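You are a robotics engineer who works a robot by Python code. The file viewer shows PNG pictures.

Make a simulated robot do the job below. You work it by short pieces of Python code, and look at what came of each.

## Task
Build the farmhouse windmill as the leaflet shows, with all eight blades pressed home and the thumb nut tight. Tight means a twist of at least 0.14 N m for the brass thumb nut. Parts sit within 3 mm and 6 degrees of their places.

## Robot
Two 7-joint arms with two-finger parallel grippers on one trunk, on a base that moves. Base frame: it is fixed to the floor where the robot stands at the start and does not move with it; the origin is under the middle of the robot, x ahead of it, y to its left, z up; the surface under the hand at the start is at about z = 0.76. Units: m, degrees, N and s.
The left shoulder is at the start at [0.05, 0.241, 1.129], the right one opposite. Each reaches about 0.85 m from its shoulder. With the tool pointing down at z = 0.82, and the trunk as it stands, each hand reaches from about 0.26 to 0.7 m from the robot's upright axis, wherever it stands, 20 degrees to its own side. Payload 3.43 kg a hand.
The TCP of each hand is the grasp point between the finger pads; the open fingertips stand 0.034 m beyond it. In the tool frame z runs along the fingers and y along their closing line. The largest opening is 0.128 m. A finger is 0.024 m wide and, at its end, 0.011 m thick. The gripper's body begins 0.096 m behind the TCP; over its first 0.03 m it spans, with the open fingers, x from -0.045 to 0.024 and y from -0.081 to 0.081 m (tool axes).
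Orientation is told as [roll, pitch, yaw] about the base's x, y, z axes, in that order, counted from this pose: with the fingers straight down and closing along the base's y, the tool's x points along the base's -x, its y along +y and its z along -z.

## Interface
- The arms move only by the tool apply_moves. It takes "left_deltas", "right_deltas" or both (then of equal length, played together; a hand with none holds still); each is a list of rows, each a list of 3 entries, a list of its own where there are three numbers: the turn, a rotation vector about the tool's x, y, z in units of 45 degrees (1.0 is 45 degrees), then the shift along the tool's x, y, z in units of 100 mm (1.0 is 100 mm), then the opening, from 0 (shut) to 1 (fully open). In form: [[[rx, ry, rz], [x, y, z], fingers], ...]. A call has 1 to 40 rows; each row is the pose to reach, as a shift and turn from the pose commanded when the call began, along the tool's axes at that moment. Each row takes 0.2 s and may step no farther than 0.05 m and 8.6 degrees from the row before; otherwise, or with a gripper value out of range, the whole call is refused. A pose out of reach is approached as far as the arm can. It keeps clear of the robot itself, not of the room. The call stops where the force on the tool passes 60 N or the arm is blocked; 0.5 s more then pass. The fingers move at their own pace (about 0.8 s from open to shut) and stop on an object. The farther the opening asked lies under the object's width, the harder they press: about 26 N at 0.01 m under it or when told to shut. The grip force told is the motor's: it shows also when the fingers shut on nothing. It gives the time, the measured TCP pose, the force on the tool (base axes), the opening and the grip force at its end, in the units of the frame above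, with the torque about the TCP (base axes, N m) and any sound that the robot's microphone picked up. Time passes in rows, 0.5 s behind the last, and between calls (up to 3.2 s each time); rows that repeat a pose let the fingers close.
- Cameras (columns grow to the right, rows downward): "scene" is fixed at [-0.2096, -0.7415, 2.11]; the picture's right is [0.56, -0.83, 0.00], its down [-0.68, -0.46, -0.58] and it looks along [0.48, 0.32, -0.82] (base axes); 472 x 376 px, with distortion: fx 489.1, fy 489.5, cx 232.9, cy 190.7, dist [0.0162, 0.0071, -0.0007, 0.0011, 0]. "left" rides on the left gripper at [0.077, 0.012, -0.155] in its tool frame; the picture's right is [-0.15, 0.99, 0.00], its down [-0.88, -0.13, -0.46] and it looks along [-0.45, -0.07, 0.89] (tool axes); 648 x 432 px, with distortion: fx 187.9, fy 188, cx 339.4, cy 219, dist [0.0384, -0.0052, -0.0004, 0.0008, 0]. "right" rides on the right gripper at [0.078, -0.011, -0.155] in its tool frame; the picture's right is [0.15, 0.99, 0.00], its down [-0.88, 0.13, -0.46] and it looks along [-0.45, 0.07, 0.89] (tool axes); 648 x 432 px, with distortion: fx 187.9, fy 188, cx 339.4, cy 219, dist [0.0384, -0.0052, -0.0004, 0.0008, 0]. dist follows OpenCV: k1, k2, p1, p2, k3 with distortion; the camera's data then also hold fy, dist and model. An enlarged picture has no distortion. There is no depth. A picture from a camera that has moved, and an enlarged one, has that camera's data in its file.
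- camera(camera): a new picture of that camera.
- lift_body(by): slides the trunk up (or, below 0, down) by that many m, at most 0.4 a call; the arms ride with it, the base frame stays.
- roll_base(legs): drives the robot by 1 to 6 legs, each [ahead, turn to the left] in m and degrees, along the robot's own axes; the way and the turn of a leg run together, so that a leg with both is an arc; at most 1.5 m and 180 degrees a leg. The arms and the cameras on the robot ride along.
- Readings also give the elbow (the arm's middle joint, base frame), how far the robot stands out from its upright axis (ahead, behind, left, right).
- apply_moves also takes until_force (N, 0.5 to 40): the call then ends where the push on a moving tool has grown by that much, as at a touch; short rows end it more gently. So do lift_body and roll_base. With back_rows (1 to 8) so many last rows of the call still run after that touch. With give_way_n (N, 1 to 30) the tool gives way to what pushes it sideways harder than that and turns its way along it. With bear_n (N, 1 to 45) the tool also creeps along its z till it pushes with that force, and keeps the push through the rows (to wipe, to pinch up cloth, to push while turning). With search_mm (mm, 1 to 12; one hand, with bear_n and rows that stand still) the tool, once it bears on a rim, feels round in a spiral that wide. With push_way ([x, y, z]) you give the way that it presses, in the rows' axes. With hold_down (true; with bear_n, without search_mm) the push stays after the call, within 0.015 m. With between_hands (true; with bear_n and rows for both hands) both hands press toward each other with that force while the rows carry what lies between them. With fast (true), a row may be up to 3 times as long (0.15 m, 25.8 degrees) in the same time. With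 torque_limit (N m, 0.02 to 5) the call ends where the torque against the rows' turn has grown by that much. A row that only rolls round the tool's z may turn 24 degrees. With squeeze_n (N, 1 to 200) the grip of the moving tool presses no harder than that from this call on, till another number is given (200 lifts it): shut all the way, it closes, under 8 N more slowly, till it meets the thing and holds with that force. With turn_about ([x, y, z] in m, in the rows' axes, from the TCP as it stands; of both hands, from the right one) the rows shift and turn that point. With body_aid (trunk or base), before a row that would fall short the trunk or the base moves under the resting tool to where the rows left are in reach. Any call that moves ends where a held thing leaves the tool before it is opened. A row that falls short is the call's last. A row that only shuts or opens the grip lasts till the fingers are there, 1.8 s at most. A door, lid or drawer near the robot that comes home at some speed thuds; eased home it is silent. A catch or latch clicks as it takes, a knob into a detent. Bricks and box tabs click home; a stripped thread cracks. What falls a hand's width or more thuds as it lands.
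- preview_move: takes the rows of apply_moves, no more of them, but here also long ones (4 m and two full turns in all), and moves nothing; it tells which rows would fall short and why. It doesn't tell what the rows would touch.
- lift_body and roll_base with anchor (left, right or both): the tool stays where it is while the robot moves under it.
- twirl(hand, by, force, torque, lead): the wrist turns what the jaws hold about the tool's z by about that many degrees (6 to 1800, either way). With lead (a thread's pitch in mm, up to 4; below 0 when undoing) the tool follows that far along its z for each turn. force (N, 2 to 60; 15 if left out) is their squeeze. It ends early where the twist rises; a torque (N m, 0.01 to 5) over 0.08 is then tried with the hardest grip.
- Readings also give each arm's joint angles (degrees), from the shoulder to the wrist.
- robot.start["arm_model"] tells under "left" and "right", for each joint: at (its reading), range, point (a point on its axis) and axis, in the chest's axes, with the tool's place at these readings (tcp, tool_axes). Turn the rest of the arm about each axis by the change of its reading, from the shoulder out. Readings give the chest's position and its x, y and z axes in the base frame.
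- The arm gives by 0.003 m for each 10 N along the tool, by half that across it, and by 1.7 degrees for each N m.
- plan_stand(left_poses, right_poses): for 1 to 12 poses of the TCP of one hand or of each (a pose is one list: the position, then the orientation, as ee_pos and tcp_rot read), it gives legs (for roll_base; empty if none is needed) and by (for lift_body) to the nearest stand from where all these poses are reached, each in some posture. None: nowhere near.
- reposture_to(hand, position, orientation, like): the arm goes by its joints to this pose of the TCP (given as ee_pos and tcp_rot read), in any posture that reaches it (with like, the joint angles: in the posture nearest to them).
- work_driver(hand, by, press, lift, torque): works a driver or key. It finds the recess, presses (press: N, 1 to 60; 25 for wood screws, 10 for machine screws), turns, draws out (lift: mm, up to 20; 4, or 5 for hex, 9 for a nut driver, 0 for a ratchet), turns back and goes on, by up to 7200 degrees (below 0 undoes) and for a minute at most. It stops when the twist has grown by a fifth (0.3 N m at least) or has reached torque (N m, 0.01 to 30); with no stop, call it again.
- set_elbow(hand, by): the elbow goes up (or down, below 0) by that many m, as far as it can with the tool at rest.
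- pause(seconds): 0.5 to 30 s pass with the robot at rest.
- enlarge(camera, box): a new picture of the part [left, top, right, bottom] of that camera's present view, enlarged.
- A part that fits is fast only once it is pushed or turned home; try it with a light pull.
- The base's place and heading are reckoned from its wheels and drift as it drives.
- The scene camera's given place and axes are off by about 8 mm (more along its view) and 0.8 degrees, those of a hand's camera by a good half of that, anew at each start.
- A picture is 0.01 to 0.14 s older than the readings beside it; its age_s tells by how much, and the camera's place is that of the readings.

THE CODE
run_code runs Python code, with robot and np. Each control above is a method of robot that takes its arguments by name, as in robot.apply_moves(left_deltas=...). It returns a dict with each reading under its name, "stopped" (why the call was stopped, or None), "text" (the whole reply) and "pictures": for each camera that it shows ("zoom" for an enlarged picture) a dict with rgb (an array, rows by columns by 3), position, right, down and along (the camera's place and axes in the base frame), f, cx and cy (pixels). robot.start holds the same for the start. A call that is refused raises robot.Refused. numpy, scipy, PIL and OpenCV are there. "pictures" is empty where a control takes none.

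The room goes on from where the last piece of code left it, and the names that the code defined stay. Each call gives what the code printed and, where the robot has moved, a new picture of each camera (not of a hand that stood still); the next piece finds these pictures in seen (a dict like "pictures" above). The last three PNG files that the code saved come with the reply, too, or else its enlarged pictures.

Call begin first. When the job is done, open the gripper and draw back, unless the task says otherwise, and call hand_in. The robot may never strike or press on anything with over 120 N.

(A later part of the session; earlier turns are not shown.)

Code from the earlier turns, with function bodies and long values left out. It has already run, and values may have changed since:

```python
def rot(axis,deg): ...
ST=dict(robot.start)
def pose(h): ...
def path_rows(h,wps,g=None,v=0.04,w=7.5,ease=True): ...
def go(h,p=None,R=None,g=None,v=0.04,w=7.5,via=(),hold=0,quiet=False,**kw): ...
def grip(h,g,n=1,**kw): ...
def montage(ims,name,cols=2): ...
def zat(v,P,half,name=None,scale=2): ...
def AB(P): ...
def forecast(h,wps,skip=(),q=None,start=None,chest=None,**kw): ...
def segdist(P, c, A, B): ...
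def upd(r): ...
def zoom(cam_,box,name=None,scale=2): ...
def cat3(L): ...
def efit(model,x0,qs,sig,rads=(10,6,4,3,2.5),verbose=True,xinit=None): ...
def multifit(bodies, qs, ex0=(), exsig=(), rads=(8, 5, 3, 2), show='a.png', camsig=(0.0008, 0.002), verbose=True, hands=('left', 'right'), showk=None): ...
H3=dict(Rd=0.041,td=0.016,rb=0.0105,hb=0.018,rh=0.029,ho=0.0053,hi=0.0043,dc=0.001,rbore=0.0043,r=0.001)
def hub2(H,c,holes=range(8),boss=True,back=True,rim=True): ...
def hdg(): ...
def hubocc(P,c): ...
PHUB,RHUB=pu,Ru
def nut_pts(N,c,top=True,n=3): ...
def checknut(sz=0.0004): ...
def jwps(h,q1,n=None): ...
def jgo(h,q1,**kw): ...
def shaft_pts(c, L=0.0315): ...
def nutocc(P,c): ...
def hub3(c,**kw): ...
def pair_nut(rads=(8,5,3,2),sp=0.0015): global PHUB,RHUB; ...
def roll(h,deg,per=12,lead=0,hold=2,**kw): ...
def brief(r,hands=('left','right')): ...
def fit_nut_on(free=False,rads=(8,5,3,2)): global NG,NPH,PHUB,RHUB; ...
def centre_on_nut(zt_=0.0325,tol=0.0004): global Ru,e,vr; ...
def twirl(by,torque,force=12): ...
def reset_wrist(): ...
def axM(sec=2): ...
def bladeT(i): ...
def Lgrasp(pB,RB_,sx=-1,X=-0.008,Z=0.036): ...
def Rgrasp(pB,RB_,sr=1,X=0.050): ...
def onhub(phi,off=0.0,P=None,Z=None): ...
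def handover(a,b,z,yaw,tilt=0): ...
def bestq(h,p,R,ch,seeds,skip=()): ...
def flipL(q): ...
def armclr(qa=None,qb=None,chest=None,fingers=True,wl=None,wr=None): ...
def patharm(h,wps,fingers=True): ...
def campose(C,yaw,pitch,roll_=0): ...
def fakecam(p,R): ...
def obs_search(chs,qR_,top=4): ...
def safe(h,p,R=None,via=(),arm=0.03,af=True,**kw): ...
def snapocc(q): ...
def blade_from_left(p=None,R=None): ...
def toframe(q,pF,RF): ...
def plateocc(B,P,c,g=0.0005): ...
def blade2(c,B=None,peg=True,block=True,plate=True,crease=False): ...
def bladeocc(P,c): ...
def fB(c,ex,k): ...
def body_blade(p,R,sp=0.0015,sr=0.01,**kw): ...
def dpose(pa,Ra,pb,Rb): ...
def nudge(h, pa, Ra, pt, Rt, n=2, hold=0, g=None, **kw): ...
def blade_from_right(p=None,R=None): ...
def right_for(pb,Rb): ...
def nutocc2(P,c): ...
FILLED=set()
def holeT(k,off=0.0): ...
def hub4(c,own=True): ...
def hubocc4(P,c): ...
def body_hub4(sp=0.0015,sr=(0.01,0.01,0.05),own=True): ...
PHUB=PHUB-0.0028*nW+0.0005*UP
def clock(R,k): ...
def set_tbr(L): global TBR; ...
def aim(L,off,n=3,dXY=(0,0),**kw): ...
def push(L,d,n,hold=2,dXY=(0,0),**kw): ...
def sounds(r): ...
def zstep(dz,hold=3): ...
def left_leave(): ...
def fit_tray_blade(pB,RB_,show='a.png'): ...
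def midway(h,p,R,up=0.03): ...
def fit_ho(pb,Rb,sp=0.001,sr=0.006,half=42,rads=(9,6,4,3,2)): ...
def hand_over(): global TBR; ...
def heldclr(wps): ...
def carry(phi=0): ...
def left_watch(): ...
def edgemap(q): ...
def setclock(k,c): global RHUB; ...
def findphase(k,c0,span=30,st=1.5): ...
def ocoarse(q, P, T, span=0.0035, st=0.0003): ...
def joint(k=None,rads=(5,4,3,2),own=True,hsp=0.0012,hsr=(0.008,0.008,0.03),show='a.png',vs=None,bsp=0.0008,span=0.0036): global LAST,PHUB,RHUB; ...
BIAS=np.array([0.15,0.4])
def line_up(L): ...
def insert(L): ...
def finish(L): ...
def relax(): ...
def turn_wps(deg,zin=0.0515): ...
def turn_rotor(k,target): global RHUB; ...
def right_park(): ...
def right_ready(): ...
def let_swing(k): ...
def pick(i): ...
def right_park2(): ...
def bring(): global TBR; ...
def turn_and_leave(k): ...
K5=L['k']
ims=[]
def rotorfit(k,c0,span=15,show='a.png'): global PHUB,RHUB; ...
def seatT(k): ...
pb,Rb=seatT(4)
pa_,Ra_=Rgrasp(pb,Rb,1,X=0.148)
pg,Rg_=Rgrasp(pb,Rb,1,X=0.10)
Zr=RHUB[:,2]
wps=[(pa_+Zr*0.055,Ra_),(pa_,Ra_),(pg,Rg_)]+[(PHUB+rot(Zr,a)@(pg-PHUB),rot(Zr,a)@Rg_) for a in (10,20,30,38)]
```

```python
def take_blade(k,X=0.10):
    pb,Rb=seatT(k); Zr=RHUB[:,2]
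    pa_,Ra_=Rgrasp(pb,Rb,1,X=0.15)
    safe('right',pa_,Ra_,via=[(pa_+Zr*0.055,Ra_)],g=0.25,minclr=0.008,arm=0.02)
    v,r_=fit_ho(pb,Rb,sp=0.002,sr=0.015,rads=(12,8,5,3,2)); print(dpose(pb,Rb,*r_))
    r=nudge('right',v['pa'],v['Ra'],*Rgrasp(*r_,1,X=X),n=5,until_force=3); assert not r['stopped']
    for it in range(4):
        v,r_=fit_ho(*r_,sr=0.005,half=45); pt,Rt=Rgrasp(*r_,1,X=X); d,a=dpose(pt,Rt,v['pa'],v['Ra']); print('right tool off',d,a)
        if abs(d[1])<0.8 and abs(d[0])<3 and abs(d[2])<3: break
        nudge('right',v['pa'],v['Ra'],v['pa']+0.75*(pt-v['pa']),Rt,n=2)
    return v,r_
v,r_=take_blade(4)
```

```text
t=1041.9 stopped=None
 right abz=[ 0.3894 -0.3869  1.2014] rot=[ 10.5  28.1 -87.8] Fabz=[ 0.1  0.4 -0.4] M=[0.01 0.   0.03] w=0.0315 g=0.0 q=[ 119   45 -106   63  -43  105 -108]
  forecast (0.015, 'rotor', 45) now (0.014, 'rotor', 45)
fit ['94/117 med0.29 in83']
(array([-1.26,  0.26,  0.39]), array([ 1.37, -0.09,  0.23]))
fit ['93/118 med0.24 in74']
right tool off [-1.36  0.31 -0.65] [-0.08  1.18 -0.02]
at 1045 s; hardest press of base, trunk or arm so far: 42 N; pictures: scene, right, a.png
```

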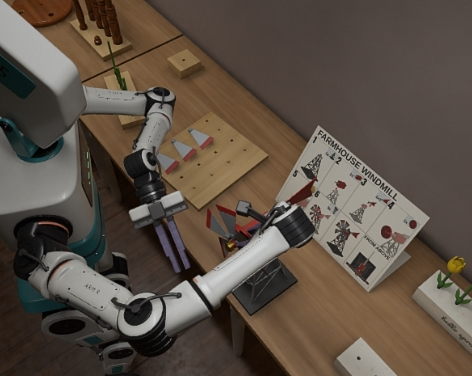

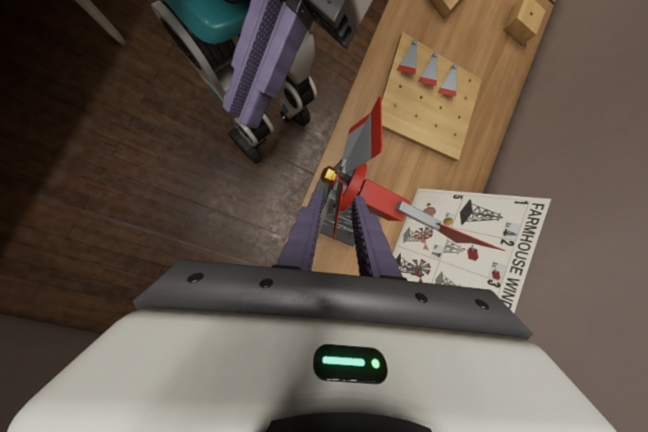

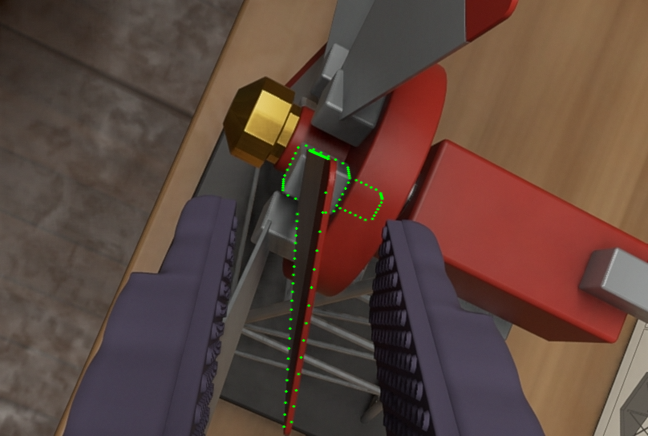

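```python
def arc(deg,c):
    # turn the right hand about the shaft, to the left for deg>0
    p,R=pose('right'); Zr=RHUB[:,2]; n=int(np.ceil(abs(deg)/3))
    w=[(c+rot(Zr,deg*i/n)@(p-c),rot(Zr,deg*i/n)@R) for i in range(1,n+1)]
    r=go('right',*w[-1],via=w[:-1],hold=2,until_force=6); assert not r['stopped']
grip('right',0.0,4,squeeze_n=4)
cc=r_[0]-0.029*r_[1][:,0]
arc(19,cc); arc(19,cc)
grip('right',0.45,1,squeeze_n=200)
p0,R0_=pose('right'); go('right',p0-0.047*R0_[:,2],R0_,v=0.025)
right_park2()
ims=[]
for i in range(4):
    ims.append(np.asarray(zoom('left',[400,0,640,250])['rgb'])); robot.pause(seconds=2)
montage(ims,'a.png',cols=2)
```

```text
t=1048.3 stopped=None
 right abz=[ 0.3908 -0.3622  1.1587] rot=[ 11.3  27.6 -86.5] Fabz=[-0.2 -0.3 -0.6] M=[-0.03 -0.01  0.  ] w=0.0012 g=26.1 q=[ 118   48 -108   74  -44   96 -106]
t=1051.2 stopped=None
 right abz=[ 0.3905 -0.3223  1.1738] rot=[  4.4   9.5 -88.9] Fabz=[ 1.9 -1.3 -2. ] M=[-0.12 -0.1  -0.07] w=0.0012 g=26.1 q=[ 128   43 -111   88  -54   93  -91]
t=1053.5 stopped=None
 right abz=[ 0.3909 -0.2801  1.1745] rot=[ -2.1  -8.3 -89.1] Fabz=[ 0.1 -0.2 -1.2] M=[ 0.03  0.03 -0.02] w=0.0012 g=26.2 q=[ 134   32 -114   97  -62   92  -77]
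t=1054.7 stopped=None
 right abz=[ 0.3911 -0.28    1.1745] rot=[ -2.1  -8.3 -89.2] Fabz=[ 0.2  0.3 -0.3] M=[ 0.01 -0.02 -0.02] w=0.0574 g=0.0 q=[ 134   32 -114   97  -62   92  -77]
t=1055.7 stopped=None
 right abz=[ 0.3922 -0.2745  1.2206] rot=[ -2.2  -8.1 -89.2] Fabz=[ 0.7 -0.1 -0.2] M=[-0.02 -0.01  0.  ] w=0.0574 g=0.1 q=[ 136   30 -111   91  -58   98  -79]
t=1057.7 stopped=None
 right abz=[ 0.344  -0.2732  1.2248] rot=[ -2.1  -8.3 -89.2] Fabz=[ 0.2 -0.4 -0.8] M=[-0.   -0.02  0.  ] w=0.0193 g=0.0 q=[ 141   36 -111  101  -56   99  -75]
at 1067 s; hardest press of base, trunk or arm so far: 42 N; pictures: scene, right, a.png
```

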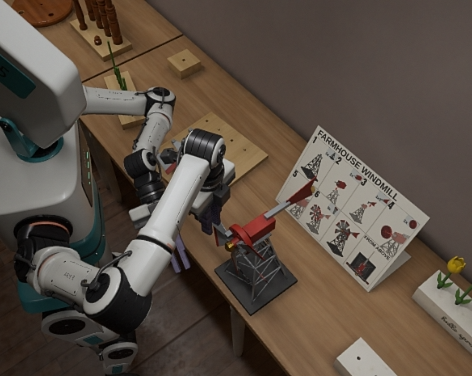

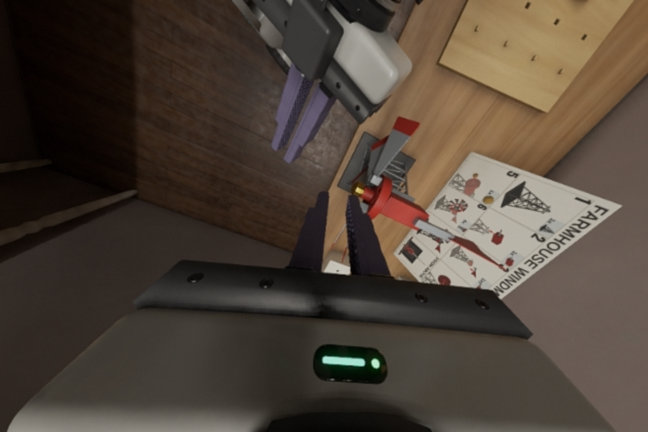

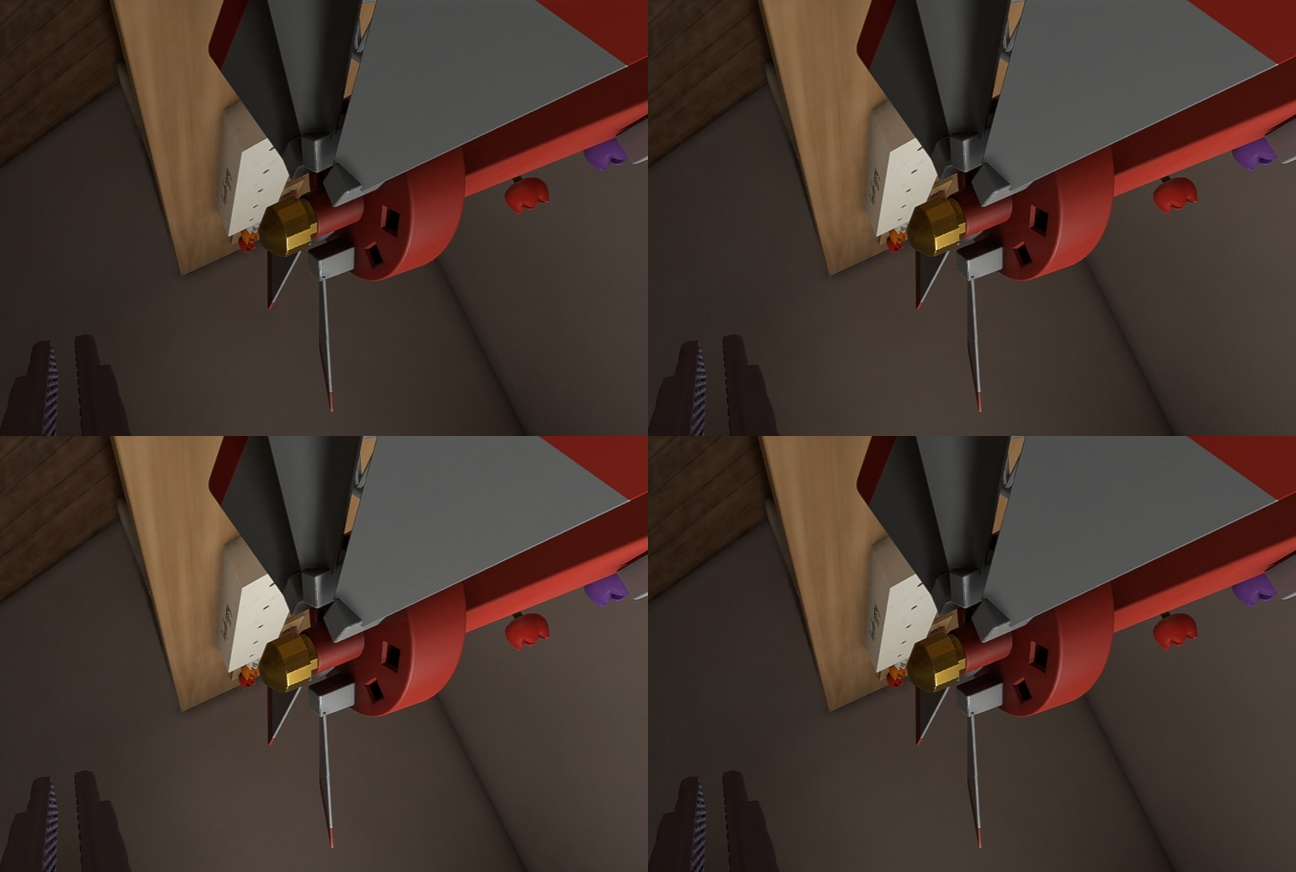

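```python
rotorfit(K5,180,span=18,show=None)
left_leave(); pick(2)
```

```text
phase of 5 183.0 score 50.7 median 34.9
fit ['314/333 med0.34 in289', '265/442 med0.35 in214']
hub [ 0.4037 -0.2989  1.0455] axis [-1.     0.021 -0.022] [(0, 46.7), (3, -88.2), (4, -133.3), (5, -178.4), (7, 91.8)]
fit ['95/95 med0.24 in79', '55/95 med0.47 in42']
blade vs map [-0.76  1.1  -0.54] [ 0.06  0.01 -0.26]
fit ['73/73 med0.32 in60', '42/73 med0.40 in34']
tool off [ 0.34 -0.29 -4.72] [ 0.09 -0.01  0.02]
fit ['75/75 med0.33 in61', '44/75 med0.42 in34']
tool off [-0.71 -0.11 -3.04] [ 0.15  0.07 -0.03]
fit ['70/70 med0.34 in57', '44/70 med0.37 in34']
tool off [-0.55  0.02 -0.55] [ 0.26  0.12 -0.05]
t=1080.3 stopped=None
 left abz=[0.6487 0.2997 0.8152] rot=[   0.     0.1 -102.3] Fabz=[ 0.8 -0.3  1.1] M=[ 0.01  0.   -0.01] w=0.0119 g=26.5 q=[ 54  68 -73  85  78 -72 -42]
t=1081.9 stopped=None
 left abz=[0.6493 0.2993 0.8346] rot=[   0.     0.  -102.3] Fabz=[-0.1 -0.9  0.2] M=[ 0.01  0.03 -0.02] w=0.0119 g=25.7 q=[ 55  69 -72  87  78 -74 -42]
at 1083 s; hardest press of base, trunk or arm so far: 42 N; pictures: scene, left, a.png
```

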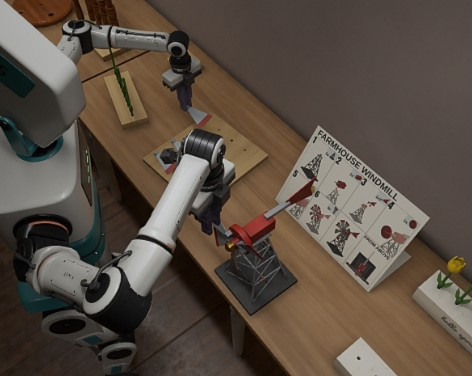

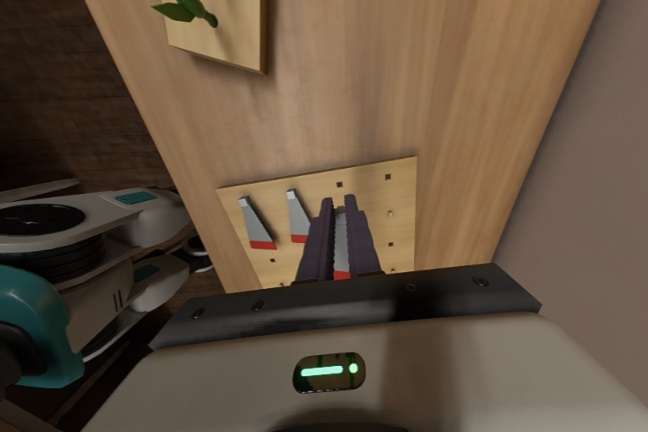

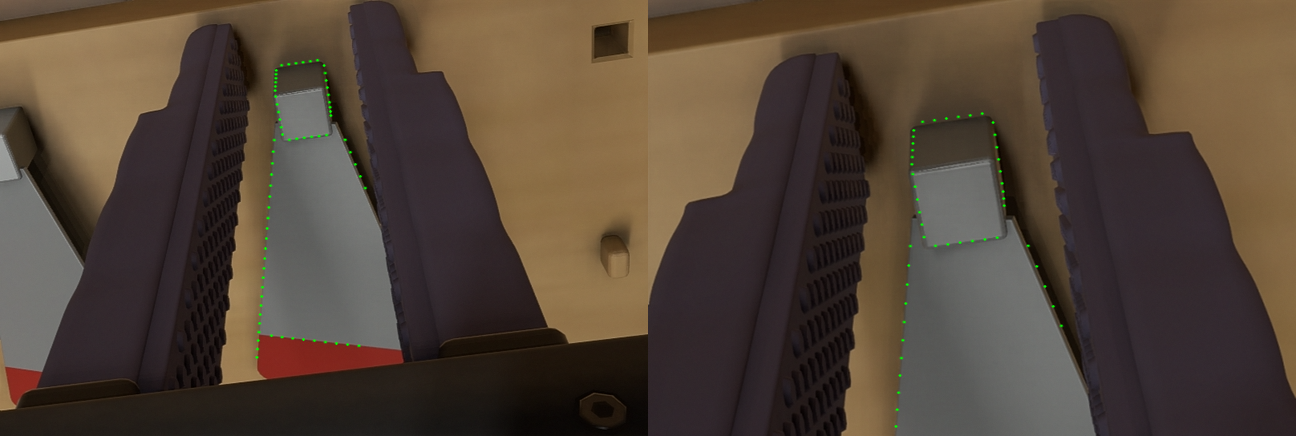

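```python
bring()
assert ST['right_grasp_force']>20
vs=findphase(K5,181.5,span=8)
L=joint(vs=vs); L=joint(k=L['k'])
assert abs(clock(RHUB,L['k']))<10 and efit.inl>0.3
L=line_up(L)
```

```text
t=1086.5 stopped=None
 right abz=[ 0.494  -0.0875  1.1927] rot=[-33.9  10.2 162.4] Fabz=[-0.7 -0.9  0.4] M=[0.04 0.02 0.03] w=0.0255 g=0.1 q=[ 132   17 -122   81  -18   62   13]
  forecast (0.023, 'rotor', 45) now (0.093, 'rotor', 24)
fit ['103/107 med0.19 in97']
blade vs left hand [-1.43  0.63  0.86] [0.03 0.41 0.07]
fit ['77/87 med0.22 in75']
right tool off [ 0.01  0.03 -4.38] [ 0.15 -0.15 -0.06]
fit ['75/86 med0.22 in71']
right tool off [-0.43 -0.48 -0.14] [-0.16  0.49  0.04]
t=1095.1 stopped=None
 right abz=[ 0.5145 -0.0079  1.0791] rot=[-33.8  10.6 161.6] Fabz=[ 0.1 -0.4  0. ] M=[-0.08 -0.06  0.05] w=0.0012 g=25.9 q=[ 122    5 -124   85  -21   42   15]
t=1096.1 stopped=None
 left abz=[0.5286 0.047  1.0439] rot=[   0.   -55.  -122.7] Fabz=[0.1 0.8 0.2] M=[-0.    0.04  0.03] w=0.0316 g=0.1 q=[ 57  72 -60 111 124 -56 -57]
TBR [-3.7067 11.4127 51.1458]
held (0.016, 'rotor') ((0.024, 'rotor', 39), np.float64(4.3941772648086105e-16), array([ 135.576 ,   46.0889, -116.686 ,  108.0322,  -59.1949,   88.6744,  -78.0061])) (0.058, 0.084)
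t=1101.9 stopped=None
 right abz=[ 0.3351 -0.2996  1.1474] rot=[  0.2   0.  -89.8] Fabz=[-0.5 -0.1  0.2] M=[-0.03  0.01  0.01] w=0.0012 g=25.7 q=[ 136   46 -117  108  -59   88  -79]
  forecast (0.024, 'rotor', 39) now (0.025, 'rotor', 37)
t=1104.9 stopped=None
 left abz=[ 0.2526 -0.2615  1.0818] rot=[  20.   -54.3 -142.9] Fabz=[-0.2  1.1  1. ] M=[0.03 0.01 0.01] w=0.0129 g=0.0 q=[ 70   5 -77 118  46 -61  22]
  forecast (0.038, 'rotor', 24) now (0.038, 'rotor', 24)
phase of 5 181.0 score 54.5 median 40.5
fit ['256/340 med0.26 in233', '241/524 med0.50 in177', '127/524 med0.16 in119']
 coarse [([-0.6, -0.1, -0.2], 1.59, 1.57), ([1.3, 0.1, 1.1], 1.41, 1.33), ([-0.3, -0.1, 1.2], 1.58, 1.18)] blade vs prior [0.45 0.09 0.05] [ 0.04 -0.04  0.26]
hole 1 clock 1.7 seat [21.1  -0.44 55.25] tip [20.9  -0.28 43.25] ang [0.77 0.94 2.14] hub abz [ 0.4033 -0.2995  1.045 ] inhand [-4.2 11.4 52.7]
fit ['253/339 med0.27 in226', '238/520 med0.49 in175', '126/520 med0.18 in121']
 coarse [([0.1, 0.3, -0.0], 1.59, 1.57), ([1.0, -0.0, 1.1], 1.56, 1.44), ([0.0, -0.0, 1.2], 1.58, 1.21)] blade vs prior [0.48 0.1  0.06] [ 0.06 -0.04  0.27]
hole 1 clock 1.7 seat [21.13 -0.39 55.25] tip [20.93 -0.23 43.26] ang [0.78 0.94 2.15] hub abz [ 0.4034 -0.2995  1.045 ] inhand [-4.2 11.4 52.7]
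t=1108.9 stopped=None
 right abz=[ 0.3678 -0.2975  1.128 ] rot=[  1.8   1.3 -90.4] Fabz=[ 0.4 -0.5 -1.2] M=[-0.01 -0.01 -0.02] w=0.0012 g=25.8 q=[ 131   43 -117  103  -60   85  -80]
fit ['179/287 med0.28 in155', '259/451 med0.45 in195', '147/451 med0.37 in121']
 coarse [([0.3, 1.2, -0.0], 1.56, 1.53), ([-0.1, -0.5, 1.1], 1.54, 1.42), ([-0.3, -0.1, -0.3], 1.55, 1.22)] blade vs prior [-0.15 -0.08  0.03] [0.06 0.04 0.08]
hole 1 clock 1.6 seat [ 0.88  0.98 22.21] tip [ 0.83  1.05 10.21] ang [0.34 0.24 0.07] hub abz [ 0.4039 -0.2985  1.0453] inhand [-4.3 11.3 52.8]
t=1111.3 stopped=None
 right abz=[ 0.3735 -0.301   1.1266] rot=[  1.9   2.  -90.9] Fabz=[ 0.2 -1.  -0.5] M=[ 0.04 -0.03  0.01] w=0.0012 g=26.0 q=[ 130   42 -117  102  -60   84  -80]
fit ['191/301 med0.23 in164', '263/455 med0.39 in192', '155/455 med0.41 in118']
 coarse [([-1.1, 0.3, -0.3], 1.56, 1.51), ([0.8, -0.3, 1.4], 1.56, 1.34), ([0.0, 0.0, 0.0], 1.57, 1.26)] blade vs prior [-0.    0.04 -0.  ] [-0.07 -0.01 -0.07]
hole 1 clock 1.6 seat [ 0.2   0.72 15.6 ] tip [0.21 0.68 3.6 ] ang [-0.17 -0.06 -0.33] hub abz [ 0.4029 -0.2981  1.0453] inhand [-4.2 11.3 52.8]
at 1112 s; hardest press of base, trunk or arm so far: 42 N; pictures: scene, right, left, a.png
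```

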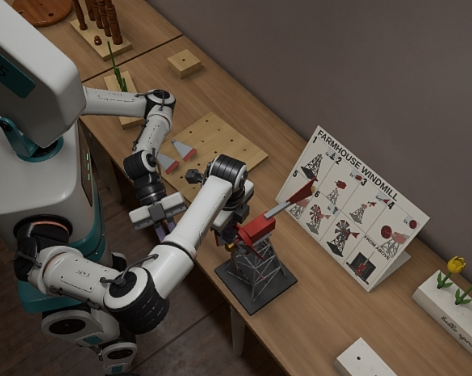

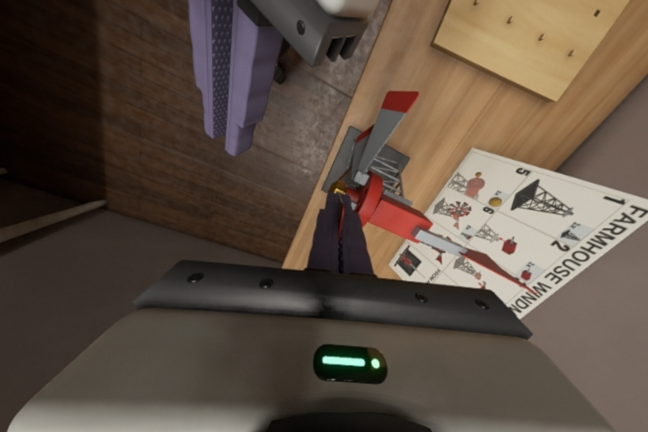

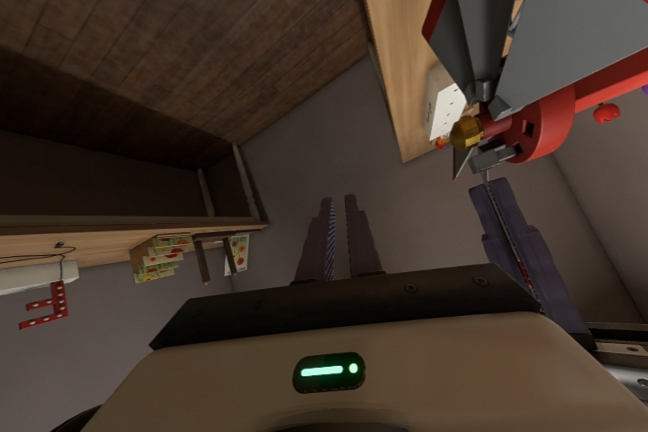

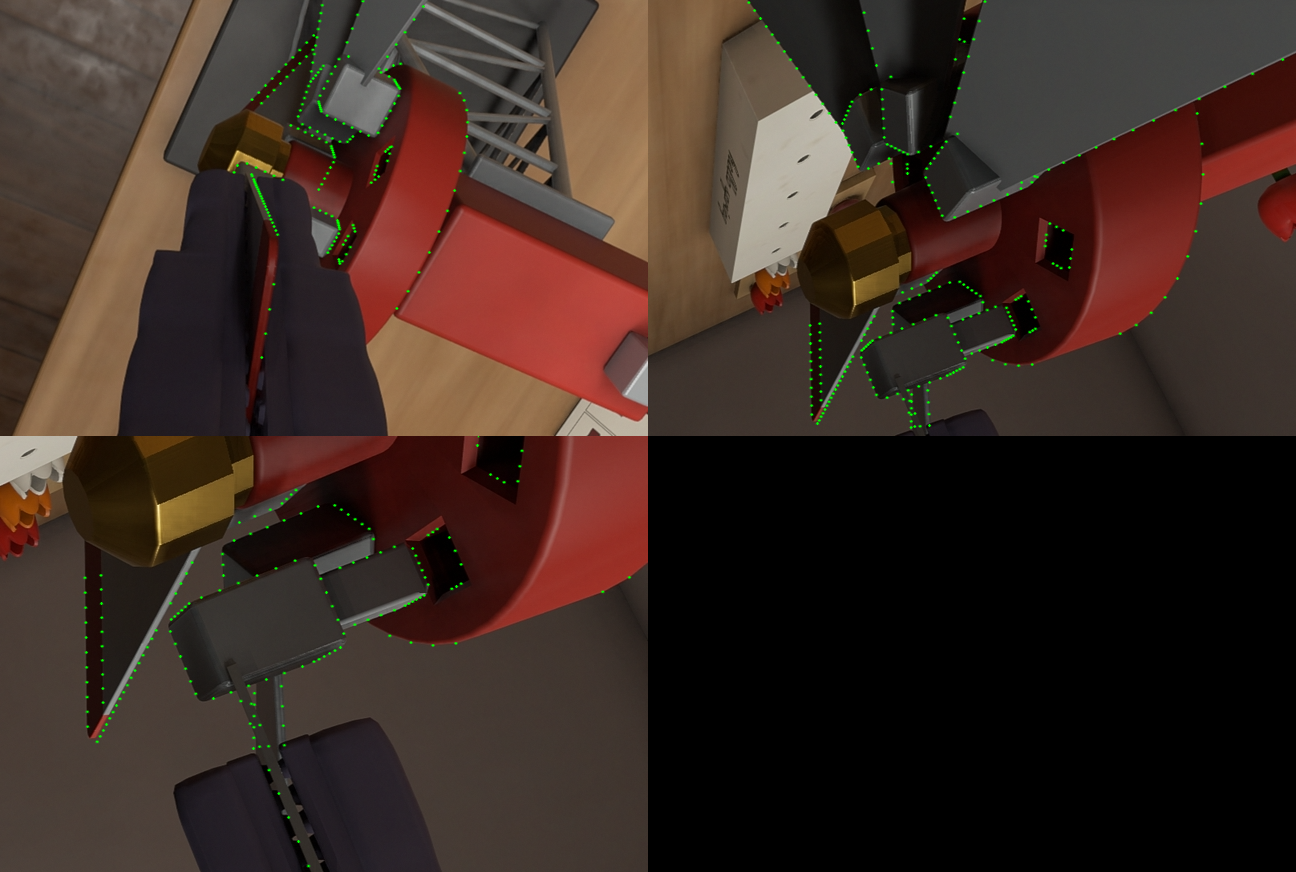

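```python
def insert(L):
    k=L['k']; set_tbr(L); r=push(L,L['d'][2]/1000-0.006,10,dXY=-(L['tip'][:2]-BIAS)/1000*0.8,until_force=4)
    L=joint(k=k); assert L['d'][2]<9.0
    if L['d'][2]>7.3: zstep(-0.0015,hold=2)
    return finish(L)
L=insert(L); K6=L['k']; FILLED.add(K6); relax()
turn_and_leave(K6); right_park()
z=zoom('left',[400,0,640,250],'z1.png',scale=1)
```

```text
t=1114.9 stopped=None
 right abz=[ 0.3837 -0.2997  1.1278] rot=[  1.9   2.  -91. ] Fabz=[ 0.6 -0.3 -0.7] M=[-0.01  0.02  0.  ] w=0.0012 g=25.6 q=[ 129   41 -117   99  -60   85  -81]
   F in hole axes [-0.6  0.1 -0.2]
fit ['148/268 med0.28 in138', '240/456 med0.45 in184', '137/456 med0.45 in100']
 coarse [([0.3, -0.1, 0.1], 1.55, 1.51), ([0.1, -0.3, 0.8], 1.56, 1.41), ([-0.0, 0.0, -0.3], 1.6, 1.27)] blade vs prior [0.07 0.03 0.  ] [-0.15 -0.01 -0.1 ]
hole 1 clock 1.6 seat [0.33 0.4  6.64] tip [ 0.32  0.31 -5.36] ang [-0.42  0.05 -0.49] hub abz [ 0.4034 -0.2978  1.046 ] inhand [-4.2 11.4 52.7]
  dz -1.5 F [-0.3  0.  -0.4] [ 0.3857 -0.3008  1.1266] [] 
  dz -1.5 F [-0.2  0.2 -0.3] [ 0.3862 -0.3013  1.1266] [] 
  dz -1.5 F [-0.1  0.   0.1] [ 0.3891 -0.3011  1.1271] [] 
  dz -1.5 F [0.1 0.6 0.2] [ 0.3905 -0.3001  1.1253] ['heard: snap'] 
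  dz -1.5 F [ 0.3 -0.2  1.1] [ 0.3915 -0.3005  1.1268] [] 
  dz -1.5 F [0.9 0.1 2.8] [ 0.3919 -0.3004  1.127 ] [] 
  dz -1.5 F [0.5 0.9 3.5] [ 0.3927 -0.2999  1.1274] [] 
  dz -1.5 F [1.1 0.4 5.5] [ 0.3915 -0.2995  1.1268] [] 
snap True
  dz 1.2 F [1.2 0.6 3.9] [ 0.3912 -0.2995  1.1266] [] 
  dz 1.2 F [1.2 0.8 3.2] [ 0.3915 -0.3009  1.1276] [] 
  dz 1.2 F [-0.4  1.2  1.9] [ 0.3912 -0.3011  1.1275] [] 
  dz 1.2 F [-1.   0.7  0.7] [ 0.3909 -0.3015  1.1275] [] 
  dz 1.2 F [-0.5  0.4 -0.8] [ 0.3912 -0.3014  1.1262] [] 
  dz 1.2 F [-0.5  0.4 -2.4] [ 0.3909 -0.3014  1.126 ] [] 
fit ['150/271 med0.29 in138', '249/476 med0.41 in190', '121/476 med0.46 in98']
 coarse [([1.4, -1.3, 0.3], 1.45, 1.42), ([-0.4, 0.2, -1.1], 1.56, 1.41), ([0.1, -0.2, 2.4], 1.57, 1.31)] blade vs prior [0.96 0.44 0.24] [-0.26 -0.05 -0.17]
hole 1 clock 1.2 seat [0.08 0.39 0.22] tip [  0.08   0.31 -11.78] ang [-0.36 -0.01 -0.73] hub abz [ 0.4046 -0.2989  1.0452] inhand [-3.7 11.3 51.9]
  dz -1.8 F [ 0.3 -0.9  0.2] [ 0.3902 -0.3006  1.1269] [] 
  F [-0.1 -0.5  0.7]
turned [0.2 0.9 0.4] [ 123.   47. -114.   90.  -52.   85.  -94.] None []
turned [0.7 1.1 0.4] [ 115.   51. -111.   81.  -43.   88. -106.] None []
turned [ 1.  -0.4  0.5] [ 106.   51. -109.   69.  -32.   93. -116.] None []
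t=1137.1 stopped=None
 right abz=[ 0.3899 -0.3562  1.1015] rot=[ 19.9  43.5 -82.3] Fabz=[0.  1.  0.2] M=[0.01 0.04 0.02] w=0.0142 g=0.1 q=[ 106   51 -109   69  -32   93 -116]
t=1138.9 stopped=None
 right abz=[ 0.3704 -0.333   1.1548] rot=[ 19.9  43.5 -82.3] Fabz=[ 0.  -0.1 -1.2] M=[ 0.   -0.01  0.01] w=0.0142 g=0.0 q=[ 112   55 -106   77  -31   94 -108]
t=1141.5 stopped=None
 right abz=[ 0.3364 -0.2902  1.2072] rot=[  0.7  -0.2 -89.9] Fabz=[0.  0.  0.1] M=[ 0.03  0.01 -0.03] w=0.0142 g=0.1 q=[ 138   44 -110  102  -55   97  -78]
  forecast (0.021, 'rotor', 45) now (0.025, 'rotor', 45)
at 1142 s; hardest press of base, trunk or arm so far: 42 N; pictures: scene, right, a.png, z1.png
```

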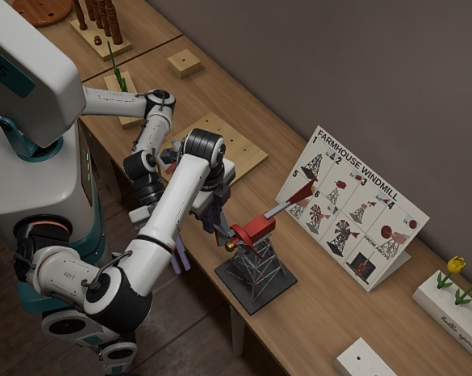

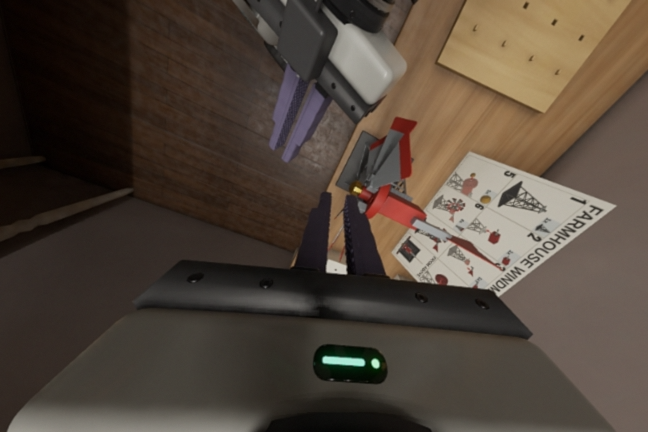

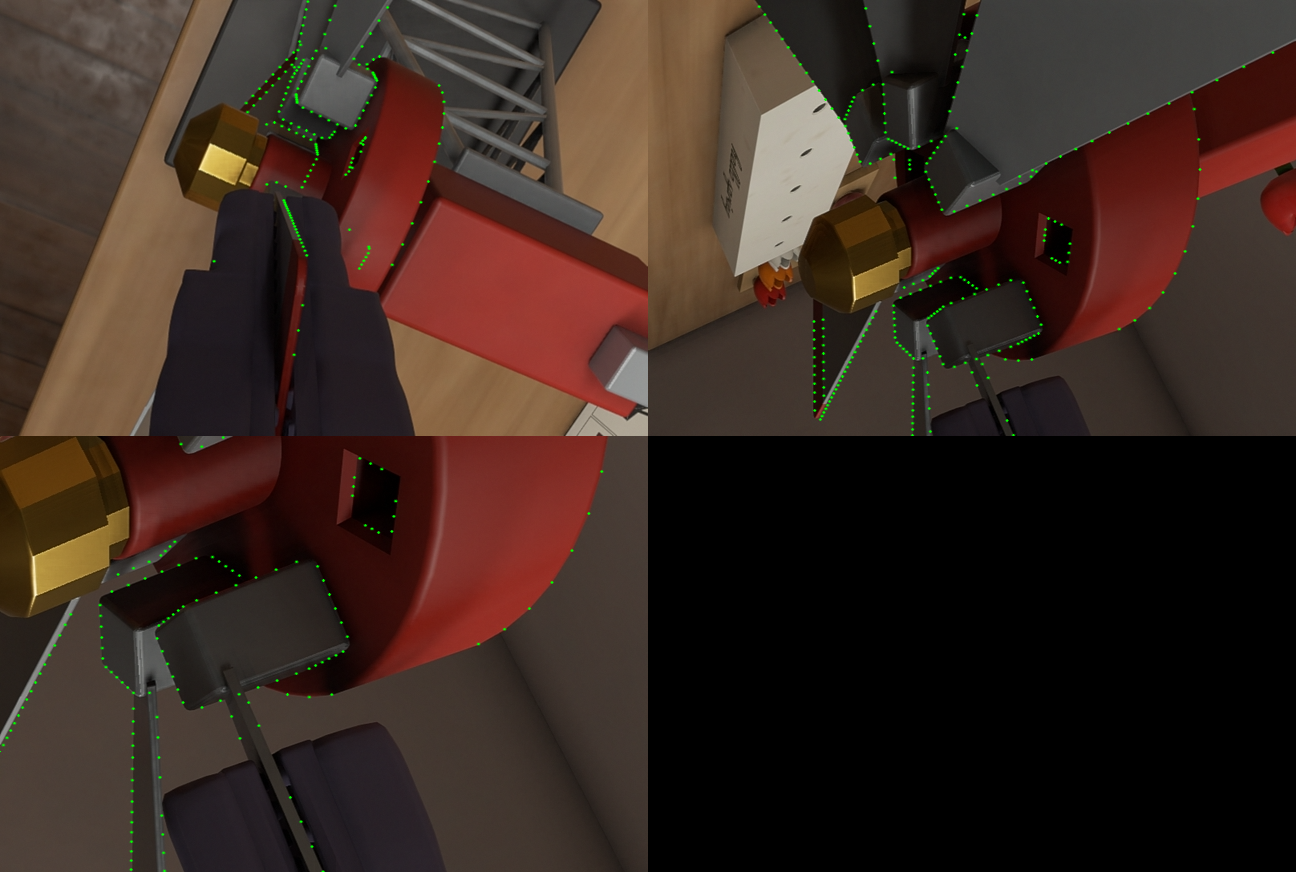

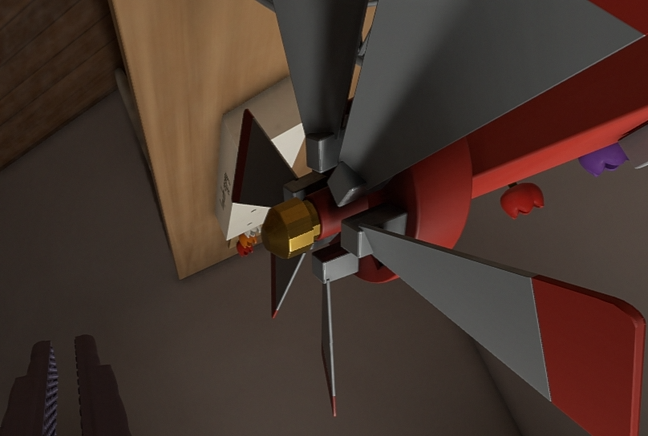

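```python
rotorfit(K6,46,span=12,show=None)
left_leave()
upd(robot.set_elbow(hand='right',by=-0.025)); print(ST['right_joint angles'],AB(ST['right_elbow']))
pick(1)
```

```text
phase of 1 46.0 score 57.4 median 33.7
fit ['317/346 med0.29 in285', '320/534 med0.51 in250']
hub [ 0.4042 -0.2983  1.0461] axis [-0.999  0.019 -0.032] [(0, 90.6), (1, 45.5), (3, -44.6), (4, -89.4), (5, -134.5), (7, 135.4)]
[130.2, 45.3, -100.5, 101.8, -58.9, 101.7, -75.1] [ 0.077  -0.4303  1.3722]
fit ['103/103 med0.25 in86', '56/103 med0.50 in41']
blade vs map [ 0.58  0.92 -0.14] [ 0.01 -0.01 -0.31]
fit ['76/76 med0.30 in64', '46/76 med0.46 in35']
tool off [-1.37  1.   -3.1 ] [-0.14  0.09 -0.14]
fit ['76/76 med0.32 in63', '44/76 med0.37 in36']
tool off [-0.13  0.41 -0.99] [ 0.25 -0.33 -0.16]
t=1153.8 stopped=None
 left abz=[0.5705 0.2915 0.8163] rot=[  -0.2   -0.3 -102. ] Fabz=[-0.3  0.  -0.5] M=[0.03 0.02 0.02] w=0.0118 g=26.5 q=[ 48  77 -74 105  74 -68 -30]
t=1155.4 stopped=None
 left abz=[0.5706 0.2907 0.8355] rot=[  -0.1   -0.3 -102. ] Fabz=[ 0.  -0.1 -0.9] M=[ 0.01  0.03 -0.01] w=0.0118 g=26.1 q=[ 50  78 -73 107  76 -71 -30]
at 1156 s; hardest press of base, trunk or arm so far: 42 N; pictures: scene, left, a.png
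```

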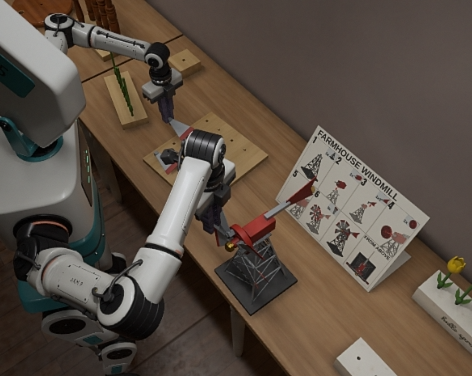

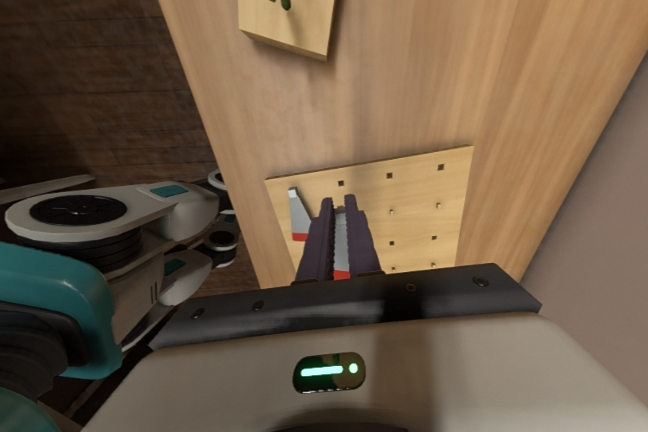

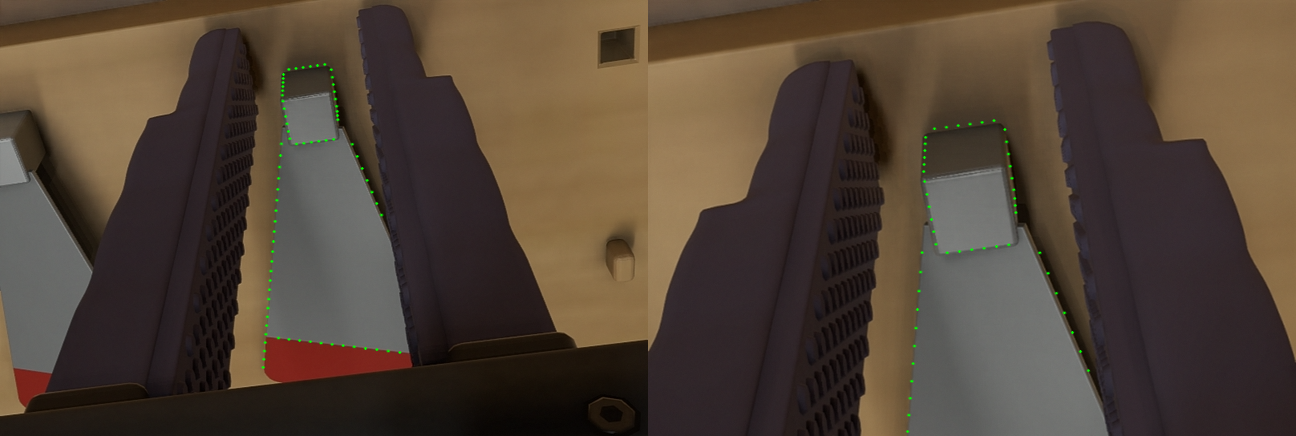

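```python
bring()
assert ST['right_grasp_force']>20
vs=findphase(K6,45.5,span=8)
L=joint(vs=vs); L=joint(k=L['k'])
```

```text
t=1160.1 stopped=None
 right abz=[ 0.4944 -0.0854  1.1927] rot=[-33.7  10.1 162.1] Fabz=[0.3 0.4 0.1] M=[ 0.02 -0.01 -0.01] w=0.0252 g=0.0 q=[ 125   20 -112   82  -30   64   20]
  forecast (0.024, 'rotor', 45) now (0.094, 'rotor', 24)
fit ['106/108 med0.18 in100']
blade vs left hand [-0.8  -0.6   1.58] [-0.24  0.9  -0.03]
fit ['69/80 med0.19 in66']
right tool off [-0.9  -0.19 -5.62] [ 0.06 -0.08 -0.15]
fit ['70/81 med0.16 in68']
right tool off [-0.61 -0.54 -0.84] [-0.02  0.22  0.24]
t=1168.5 stopped=None
 right abz=[ 0.5127 -0.0102  1.0786] rot=[-34.3  10.3 161.2] Fabz=[ 0.5 -0.9 -0.1] M=[-0.    0.01  0.07] w=0.0012 g=26.2 q=[ 116    9 -116   85  -34   45   24]
t=1169.5 stopped=None
 left abz=[0.5281 0.0449 1.044 ] rot=[   0.   -55.1 -122.9] Fabz=[ 0.4 -0.1 -0.5] M=[0.   0.02 0.03] w=0.0320 g=0.1 q=[ 54  71 -56 111 122 -56 -56]
TBR [-3.2545 11.4127 51.8283]
held (0.016, 'rotor') ((0.024, 'rotor', 39), np.float64(5.814108011086278e-16), array([ 126.7373,   48.4833, -105.4275,  108.1095,  -63.7759,   94.4017,  -74.8933])) (0.059, 0.1)
t=1175.2 stopped=None
 right abz=[ 0.3383 -0.2986  1.1494] rot=[  0.6  -0.4 -90.3] Fabz=[-0.5  0.2 -0.3] M=[-0.01  0.04  0.01] w=0.0012 g=26.4 q=[ 127   48 -106  108  -63   94  -75]
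  forecast (0.024, 'rotor', 39) now (0.024, 'rotor', 39)
t=1178.0 stopped=None
 left abz=[ 0.2532 -0.2612  1.0784] rot=[  19.9  -54.1 -142.8] Fabz=[ 0.  -0.4  1. ] M=[0.01 0.04 0.02] w=0.0128 g=0.1 q=[ 68   5 -77 118  45 -62  21]
  forecast (0.038, 'rotor', 24) now (0.039, 'rotor', 24)
phase of 1 45.0 score 55.9 median 36.7
fit ['214/333 med0.27 in189', '285/602 med0.55 in195', '134/602 med0.36 in125']
 coarse [([0.0, 0.0, 0.0], 1.58, 1.58), ([-0.1, 0.1, -0.6], 1.51, 1.35), ([0.3, 0.1, 2.1], 1.6, 1.2)] blade vs prior [2.4  0.73 0.37] [-0.04 -0.07  0.11]
hole 2 clock 0.4 seat [24.62  0.1  52.4 ] tip [24.4   0.16 40.41] ang [0.26 1.08 0.88] hub abz [ 0.4041 -0.2987  1.0462] inhand [-3.  11.3 51.4]
fit ['210/329 med0.24 in188', '283/598 med0.53 in193', '130/598 med0.35 in112']
 coarse [([-0.1, -0.3, 0.0], 1.58, 1.51), ([0.4, 0.6, -1.5], 1.53, 1.43), ([-0.3, -0.1, 3.0], 1.6, 1.18)] blade vs prior [2.57 0.78 0.42] [-0.03 -0.07  0.14]
hole 2 clock 0.4 seat [24.69  0.16 52.38] tip [24.46  0.22 40.38] ang [0.27 1.09 0.91] hub abz [ 0.404  -0.2988  1.0463] inhand [-3.  11.3 51.3]
at 1180 s; hardest press of base, trunk or arm so far: 42 N; pictures: scene, right, left, a.png
```

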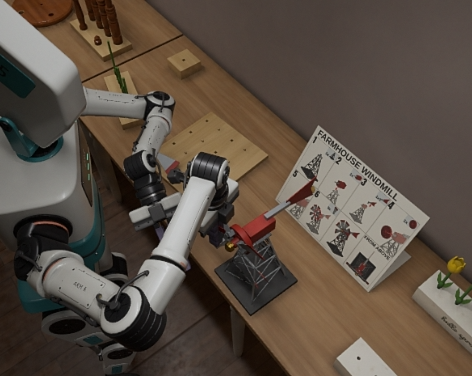

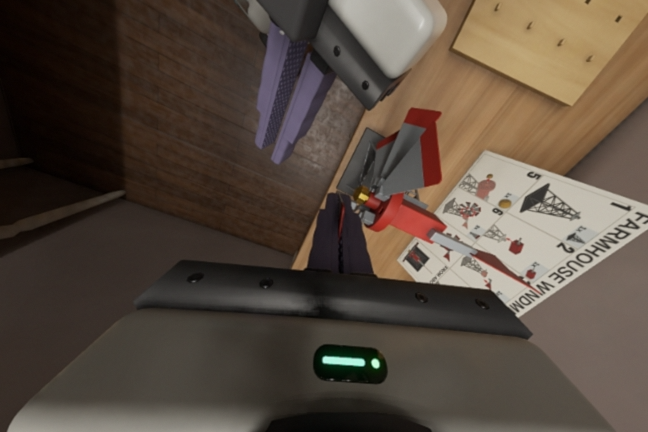

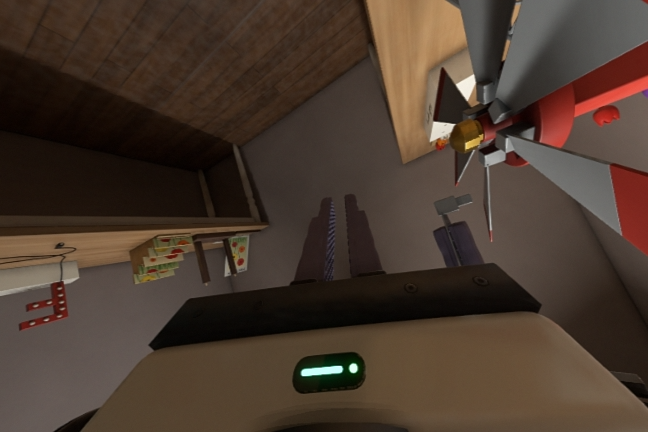

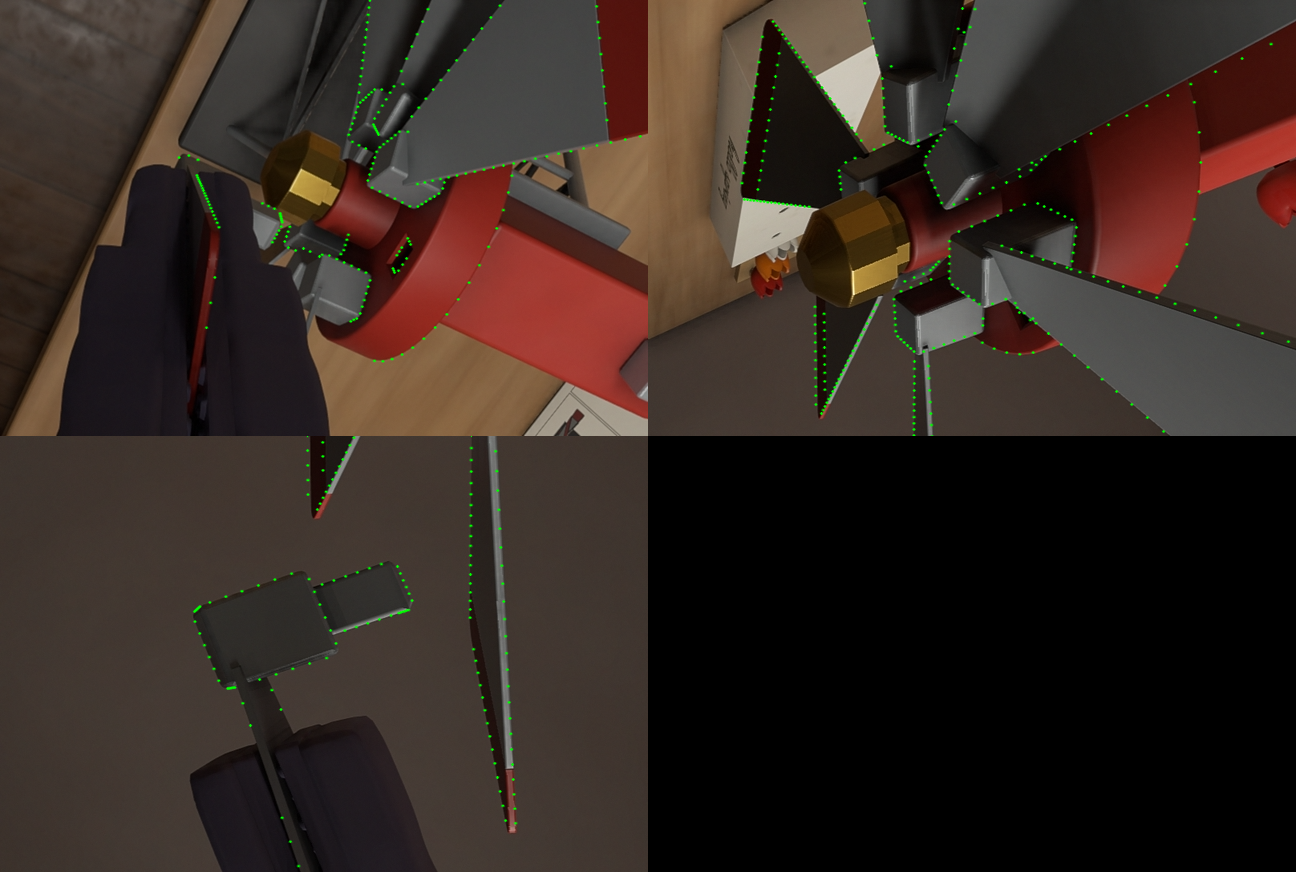

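```python
OWNPLATE=True
def hub4(c,own=True):
    P,T,U=hub2(H3,c,boss=False,holes=[k for k in range(8) if k not in FILLED] if c[2]>0.02 else ())
    U=U&~nutocc2(P,c); L=[(P,T,U)]
    if own:
        for k in FILLED:
            t,Rk=holeT(k); Pb,Tb,Ub=blade2(Rk.T@(c-t),peg=False,crease=not OWNPLATE)
            if not OWNPLATE: Ub=Ub&(Pb[:,0]<0.03)
            Pb=Pb@Rk.T+t
            L.append((Pb,Tb@Rk.T,Ub&~hubocc(Pb,c)&~nutocc2(Pb,c)&(segdist(Pb,c,np.array([0,0,0.002]),np.array([0,0,0.02]))>0.0112)))
    out=[]; ks=[None]+(list(FILLED) if own else [])
    for (P,T,U),k0 in zip(L,ks):
        for k in FILLED:
            if k!=k0: t,Rk=holeT(k); U=U&~bladeocc((P-t)@Rk,Rk.T@(c-t))
        out.append((P,T,U))
    return cat3(out)
OWNPLATE=False; set_tbr(L)
L=joint(k=L['k'],show=None)
L=line_up(L)
```

```text
fit ['233/238 med0.36 in191', '227/328 med0.59 in168', '71/328 med0.27 in67']
 coarse [([0.0, 0.0, 0.0], 1.58, 1.56), ([0.7, 0.6, -1.2], 1.53, 1.38), ([-0.3, -0.0, 0.0], 1.6, 1.21)] blade vs prior [-0.34 -0.08 -0.06] [-0.04  0.03 -0.08]
hole 2 clock 0.4 seat [24.5   0.1  52.33] tip [24.27  0.14 40.33] ang [0.19 1.11 0.85] hub abz [ 0.404  -0.2987  1.0462] inhand [-3.1 11.3 51.6]
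t=1182.9 stopped=None
 right abz=[ 0.3661 -0.2997  1.1227] rot=[  1.6  -0.1 -90.2] Fabz=[-0.4 -0.3 -0.2] M=[0.01 0.   0.  ] w=0.0012 g=25.8 q=[ 123   45 -107  105  -67   90  -76]
fit ['174/183 med0.37 in139', '255/305 med0.52 in195', '128/305 med0.49 in102']
 coarse [([-0.8, 0.9, -0.4], 1.56, 1.51), ([0.8, 0.4, -0.3], 1.5, 1.33), ([-0.3, -0.1, 0.6], 1.52, 1.26)] blade vs prior [0.24 0.08 0.21] [-0.12  0.04  0.04]
hole 2 clock 0.1 seat [-0.87 -0.02 24.11] tip [-0.93  0.03 12.11] ang [0.25 0.29 0.07] hub abz [ 0.4034 -0.2983  1.0452] inhand [-2.9 11.1 51.4]
t=1185.0 stopped=None
 right abz=[ 0.3749 -0.2985  1.1273] rot=[  2.2   0.3 -90.2] Fabz=[-0.   0.1 -0.3] M=[ 0.01  0.04 -0.04] w=0.0012 g=26.4 q=[ 122   44 -106  103  -67   90  -77]
fit ['170/183 med0.44 in119', '255/295 med0.44 in191', '126/295 med0.40 in96']
 coarse [([1.0, 0.8, 0.1], 1.54, 1.52), ([0.0, -0.1, 0.3], 1.54, 1.39), ([-0.0, 0.1, -1.2], 1.59, 1.3)] blade vs prior [-0.61 -0.23 -0.29] [-0.03 -0.06 -0.09]
hole 2 clock -0.0 seat [ 0.89  0.76 15.34] tip [0.9  0.8  3.34] ang [ 0.18 -0.05 -0.57] hub abz [ 0.4043 -0.2979  1.0458] inhand [-3.2 11.3 52. ]
t=1186.6 stopped=None
 right abz=[ 0.3734 -0.299   1.1254] rot=[  2.   -0.5 -90.8] Fabz=[ 0.1 -0.2  0.1] M=[ 0.   -0.01 -0.01] w=0.0012 g=25.8 q=[ 123   44 -107  103  -67   90  -76]
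fit ['171/180 med0.43 in126', '251/292 med0.50 in190', '123/292 med0.63 in100']
 coarse [([-0.3, -0.9, 0.1], 1.56, 1.52), ([0.5, 0.4, -0.6], 1.53, 1.32), ([0.0, 0.0, 0.0], 1.57, 1.36)] blade vs prior [0.24 0.08 0.13] [0.02 0.03 0.05]
hole 2 clock 0.1 seat [-0.17  0.26 16.24] tip [-0.12  0.17  4.24] ang [-0.43 -0.26  0.4 ] hub abz [ 0.4041 -0.2992  1.046 ] inhand [-3.1 11.2 51.7]
at 1188 s; hardest press of base, trunk or arm so far: 42 N; pictures: scene, right, a.png
```

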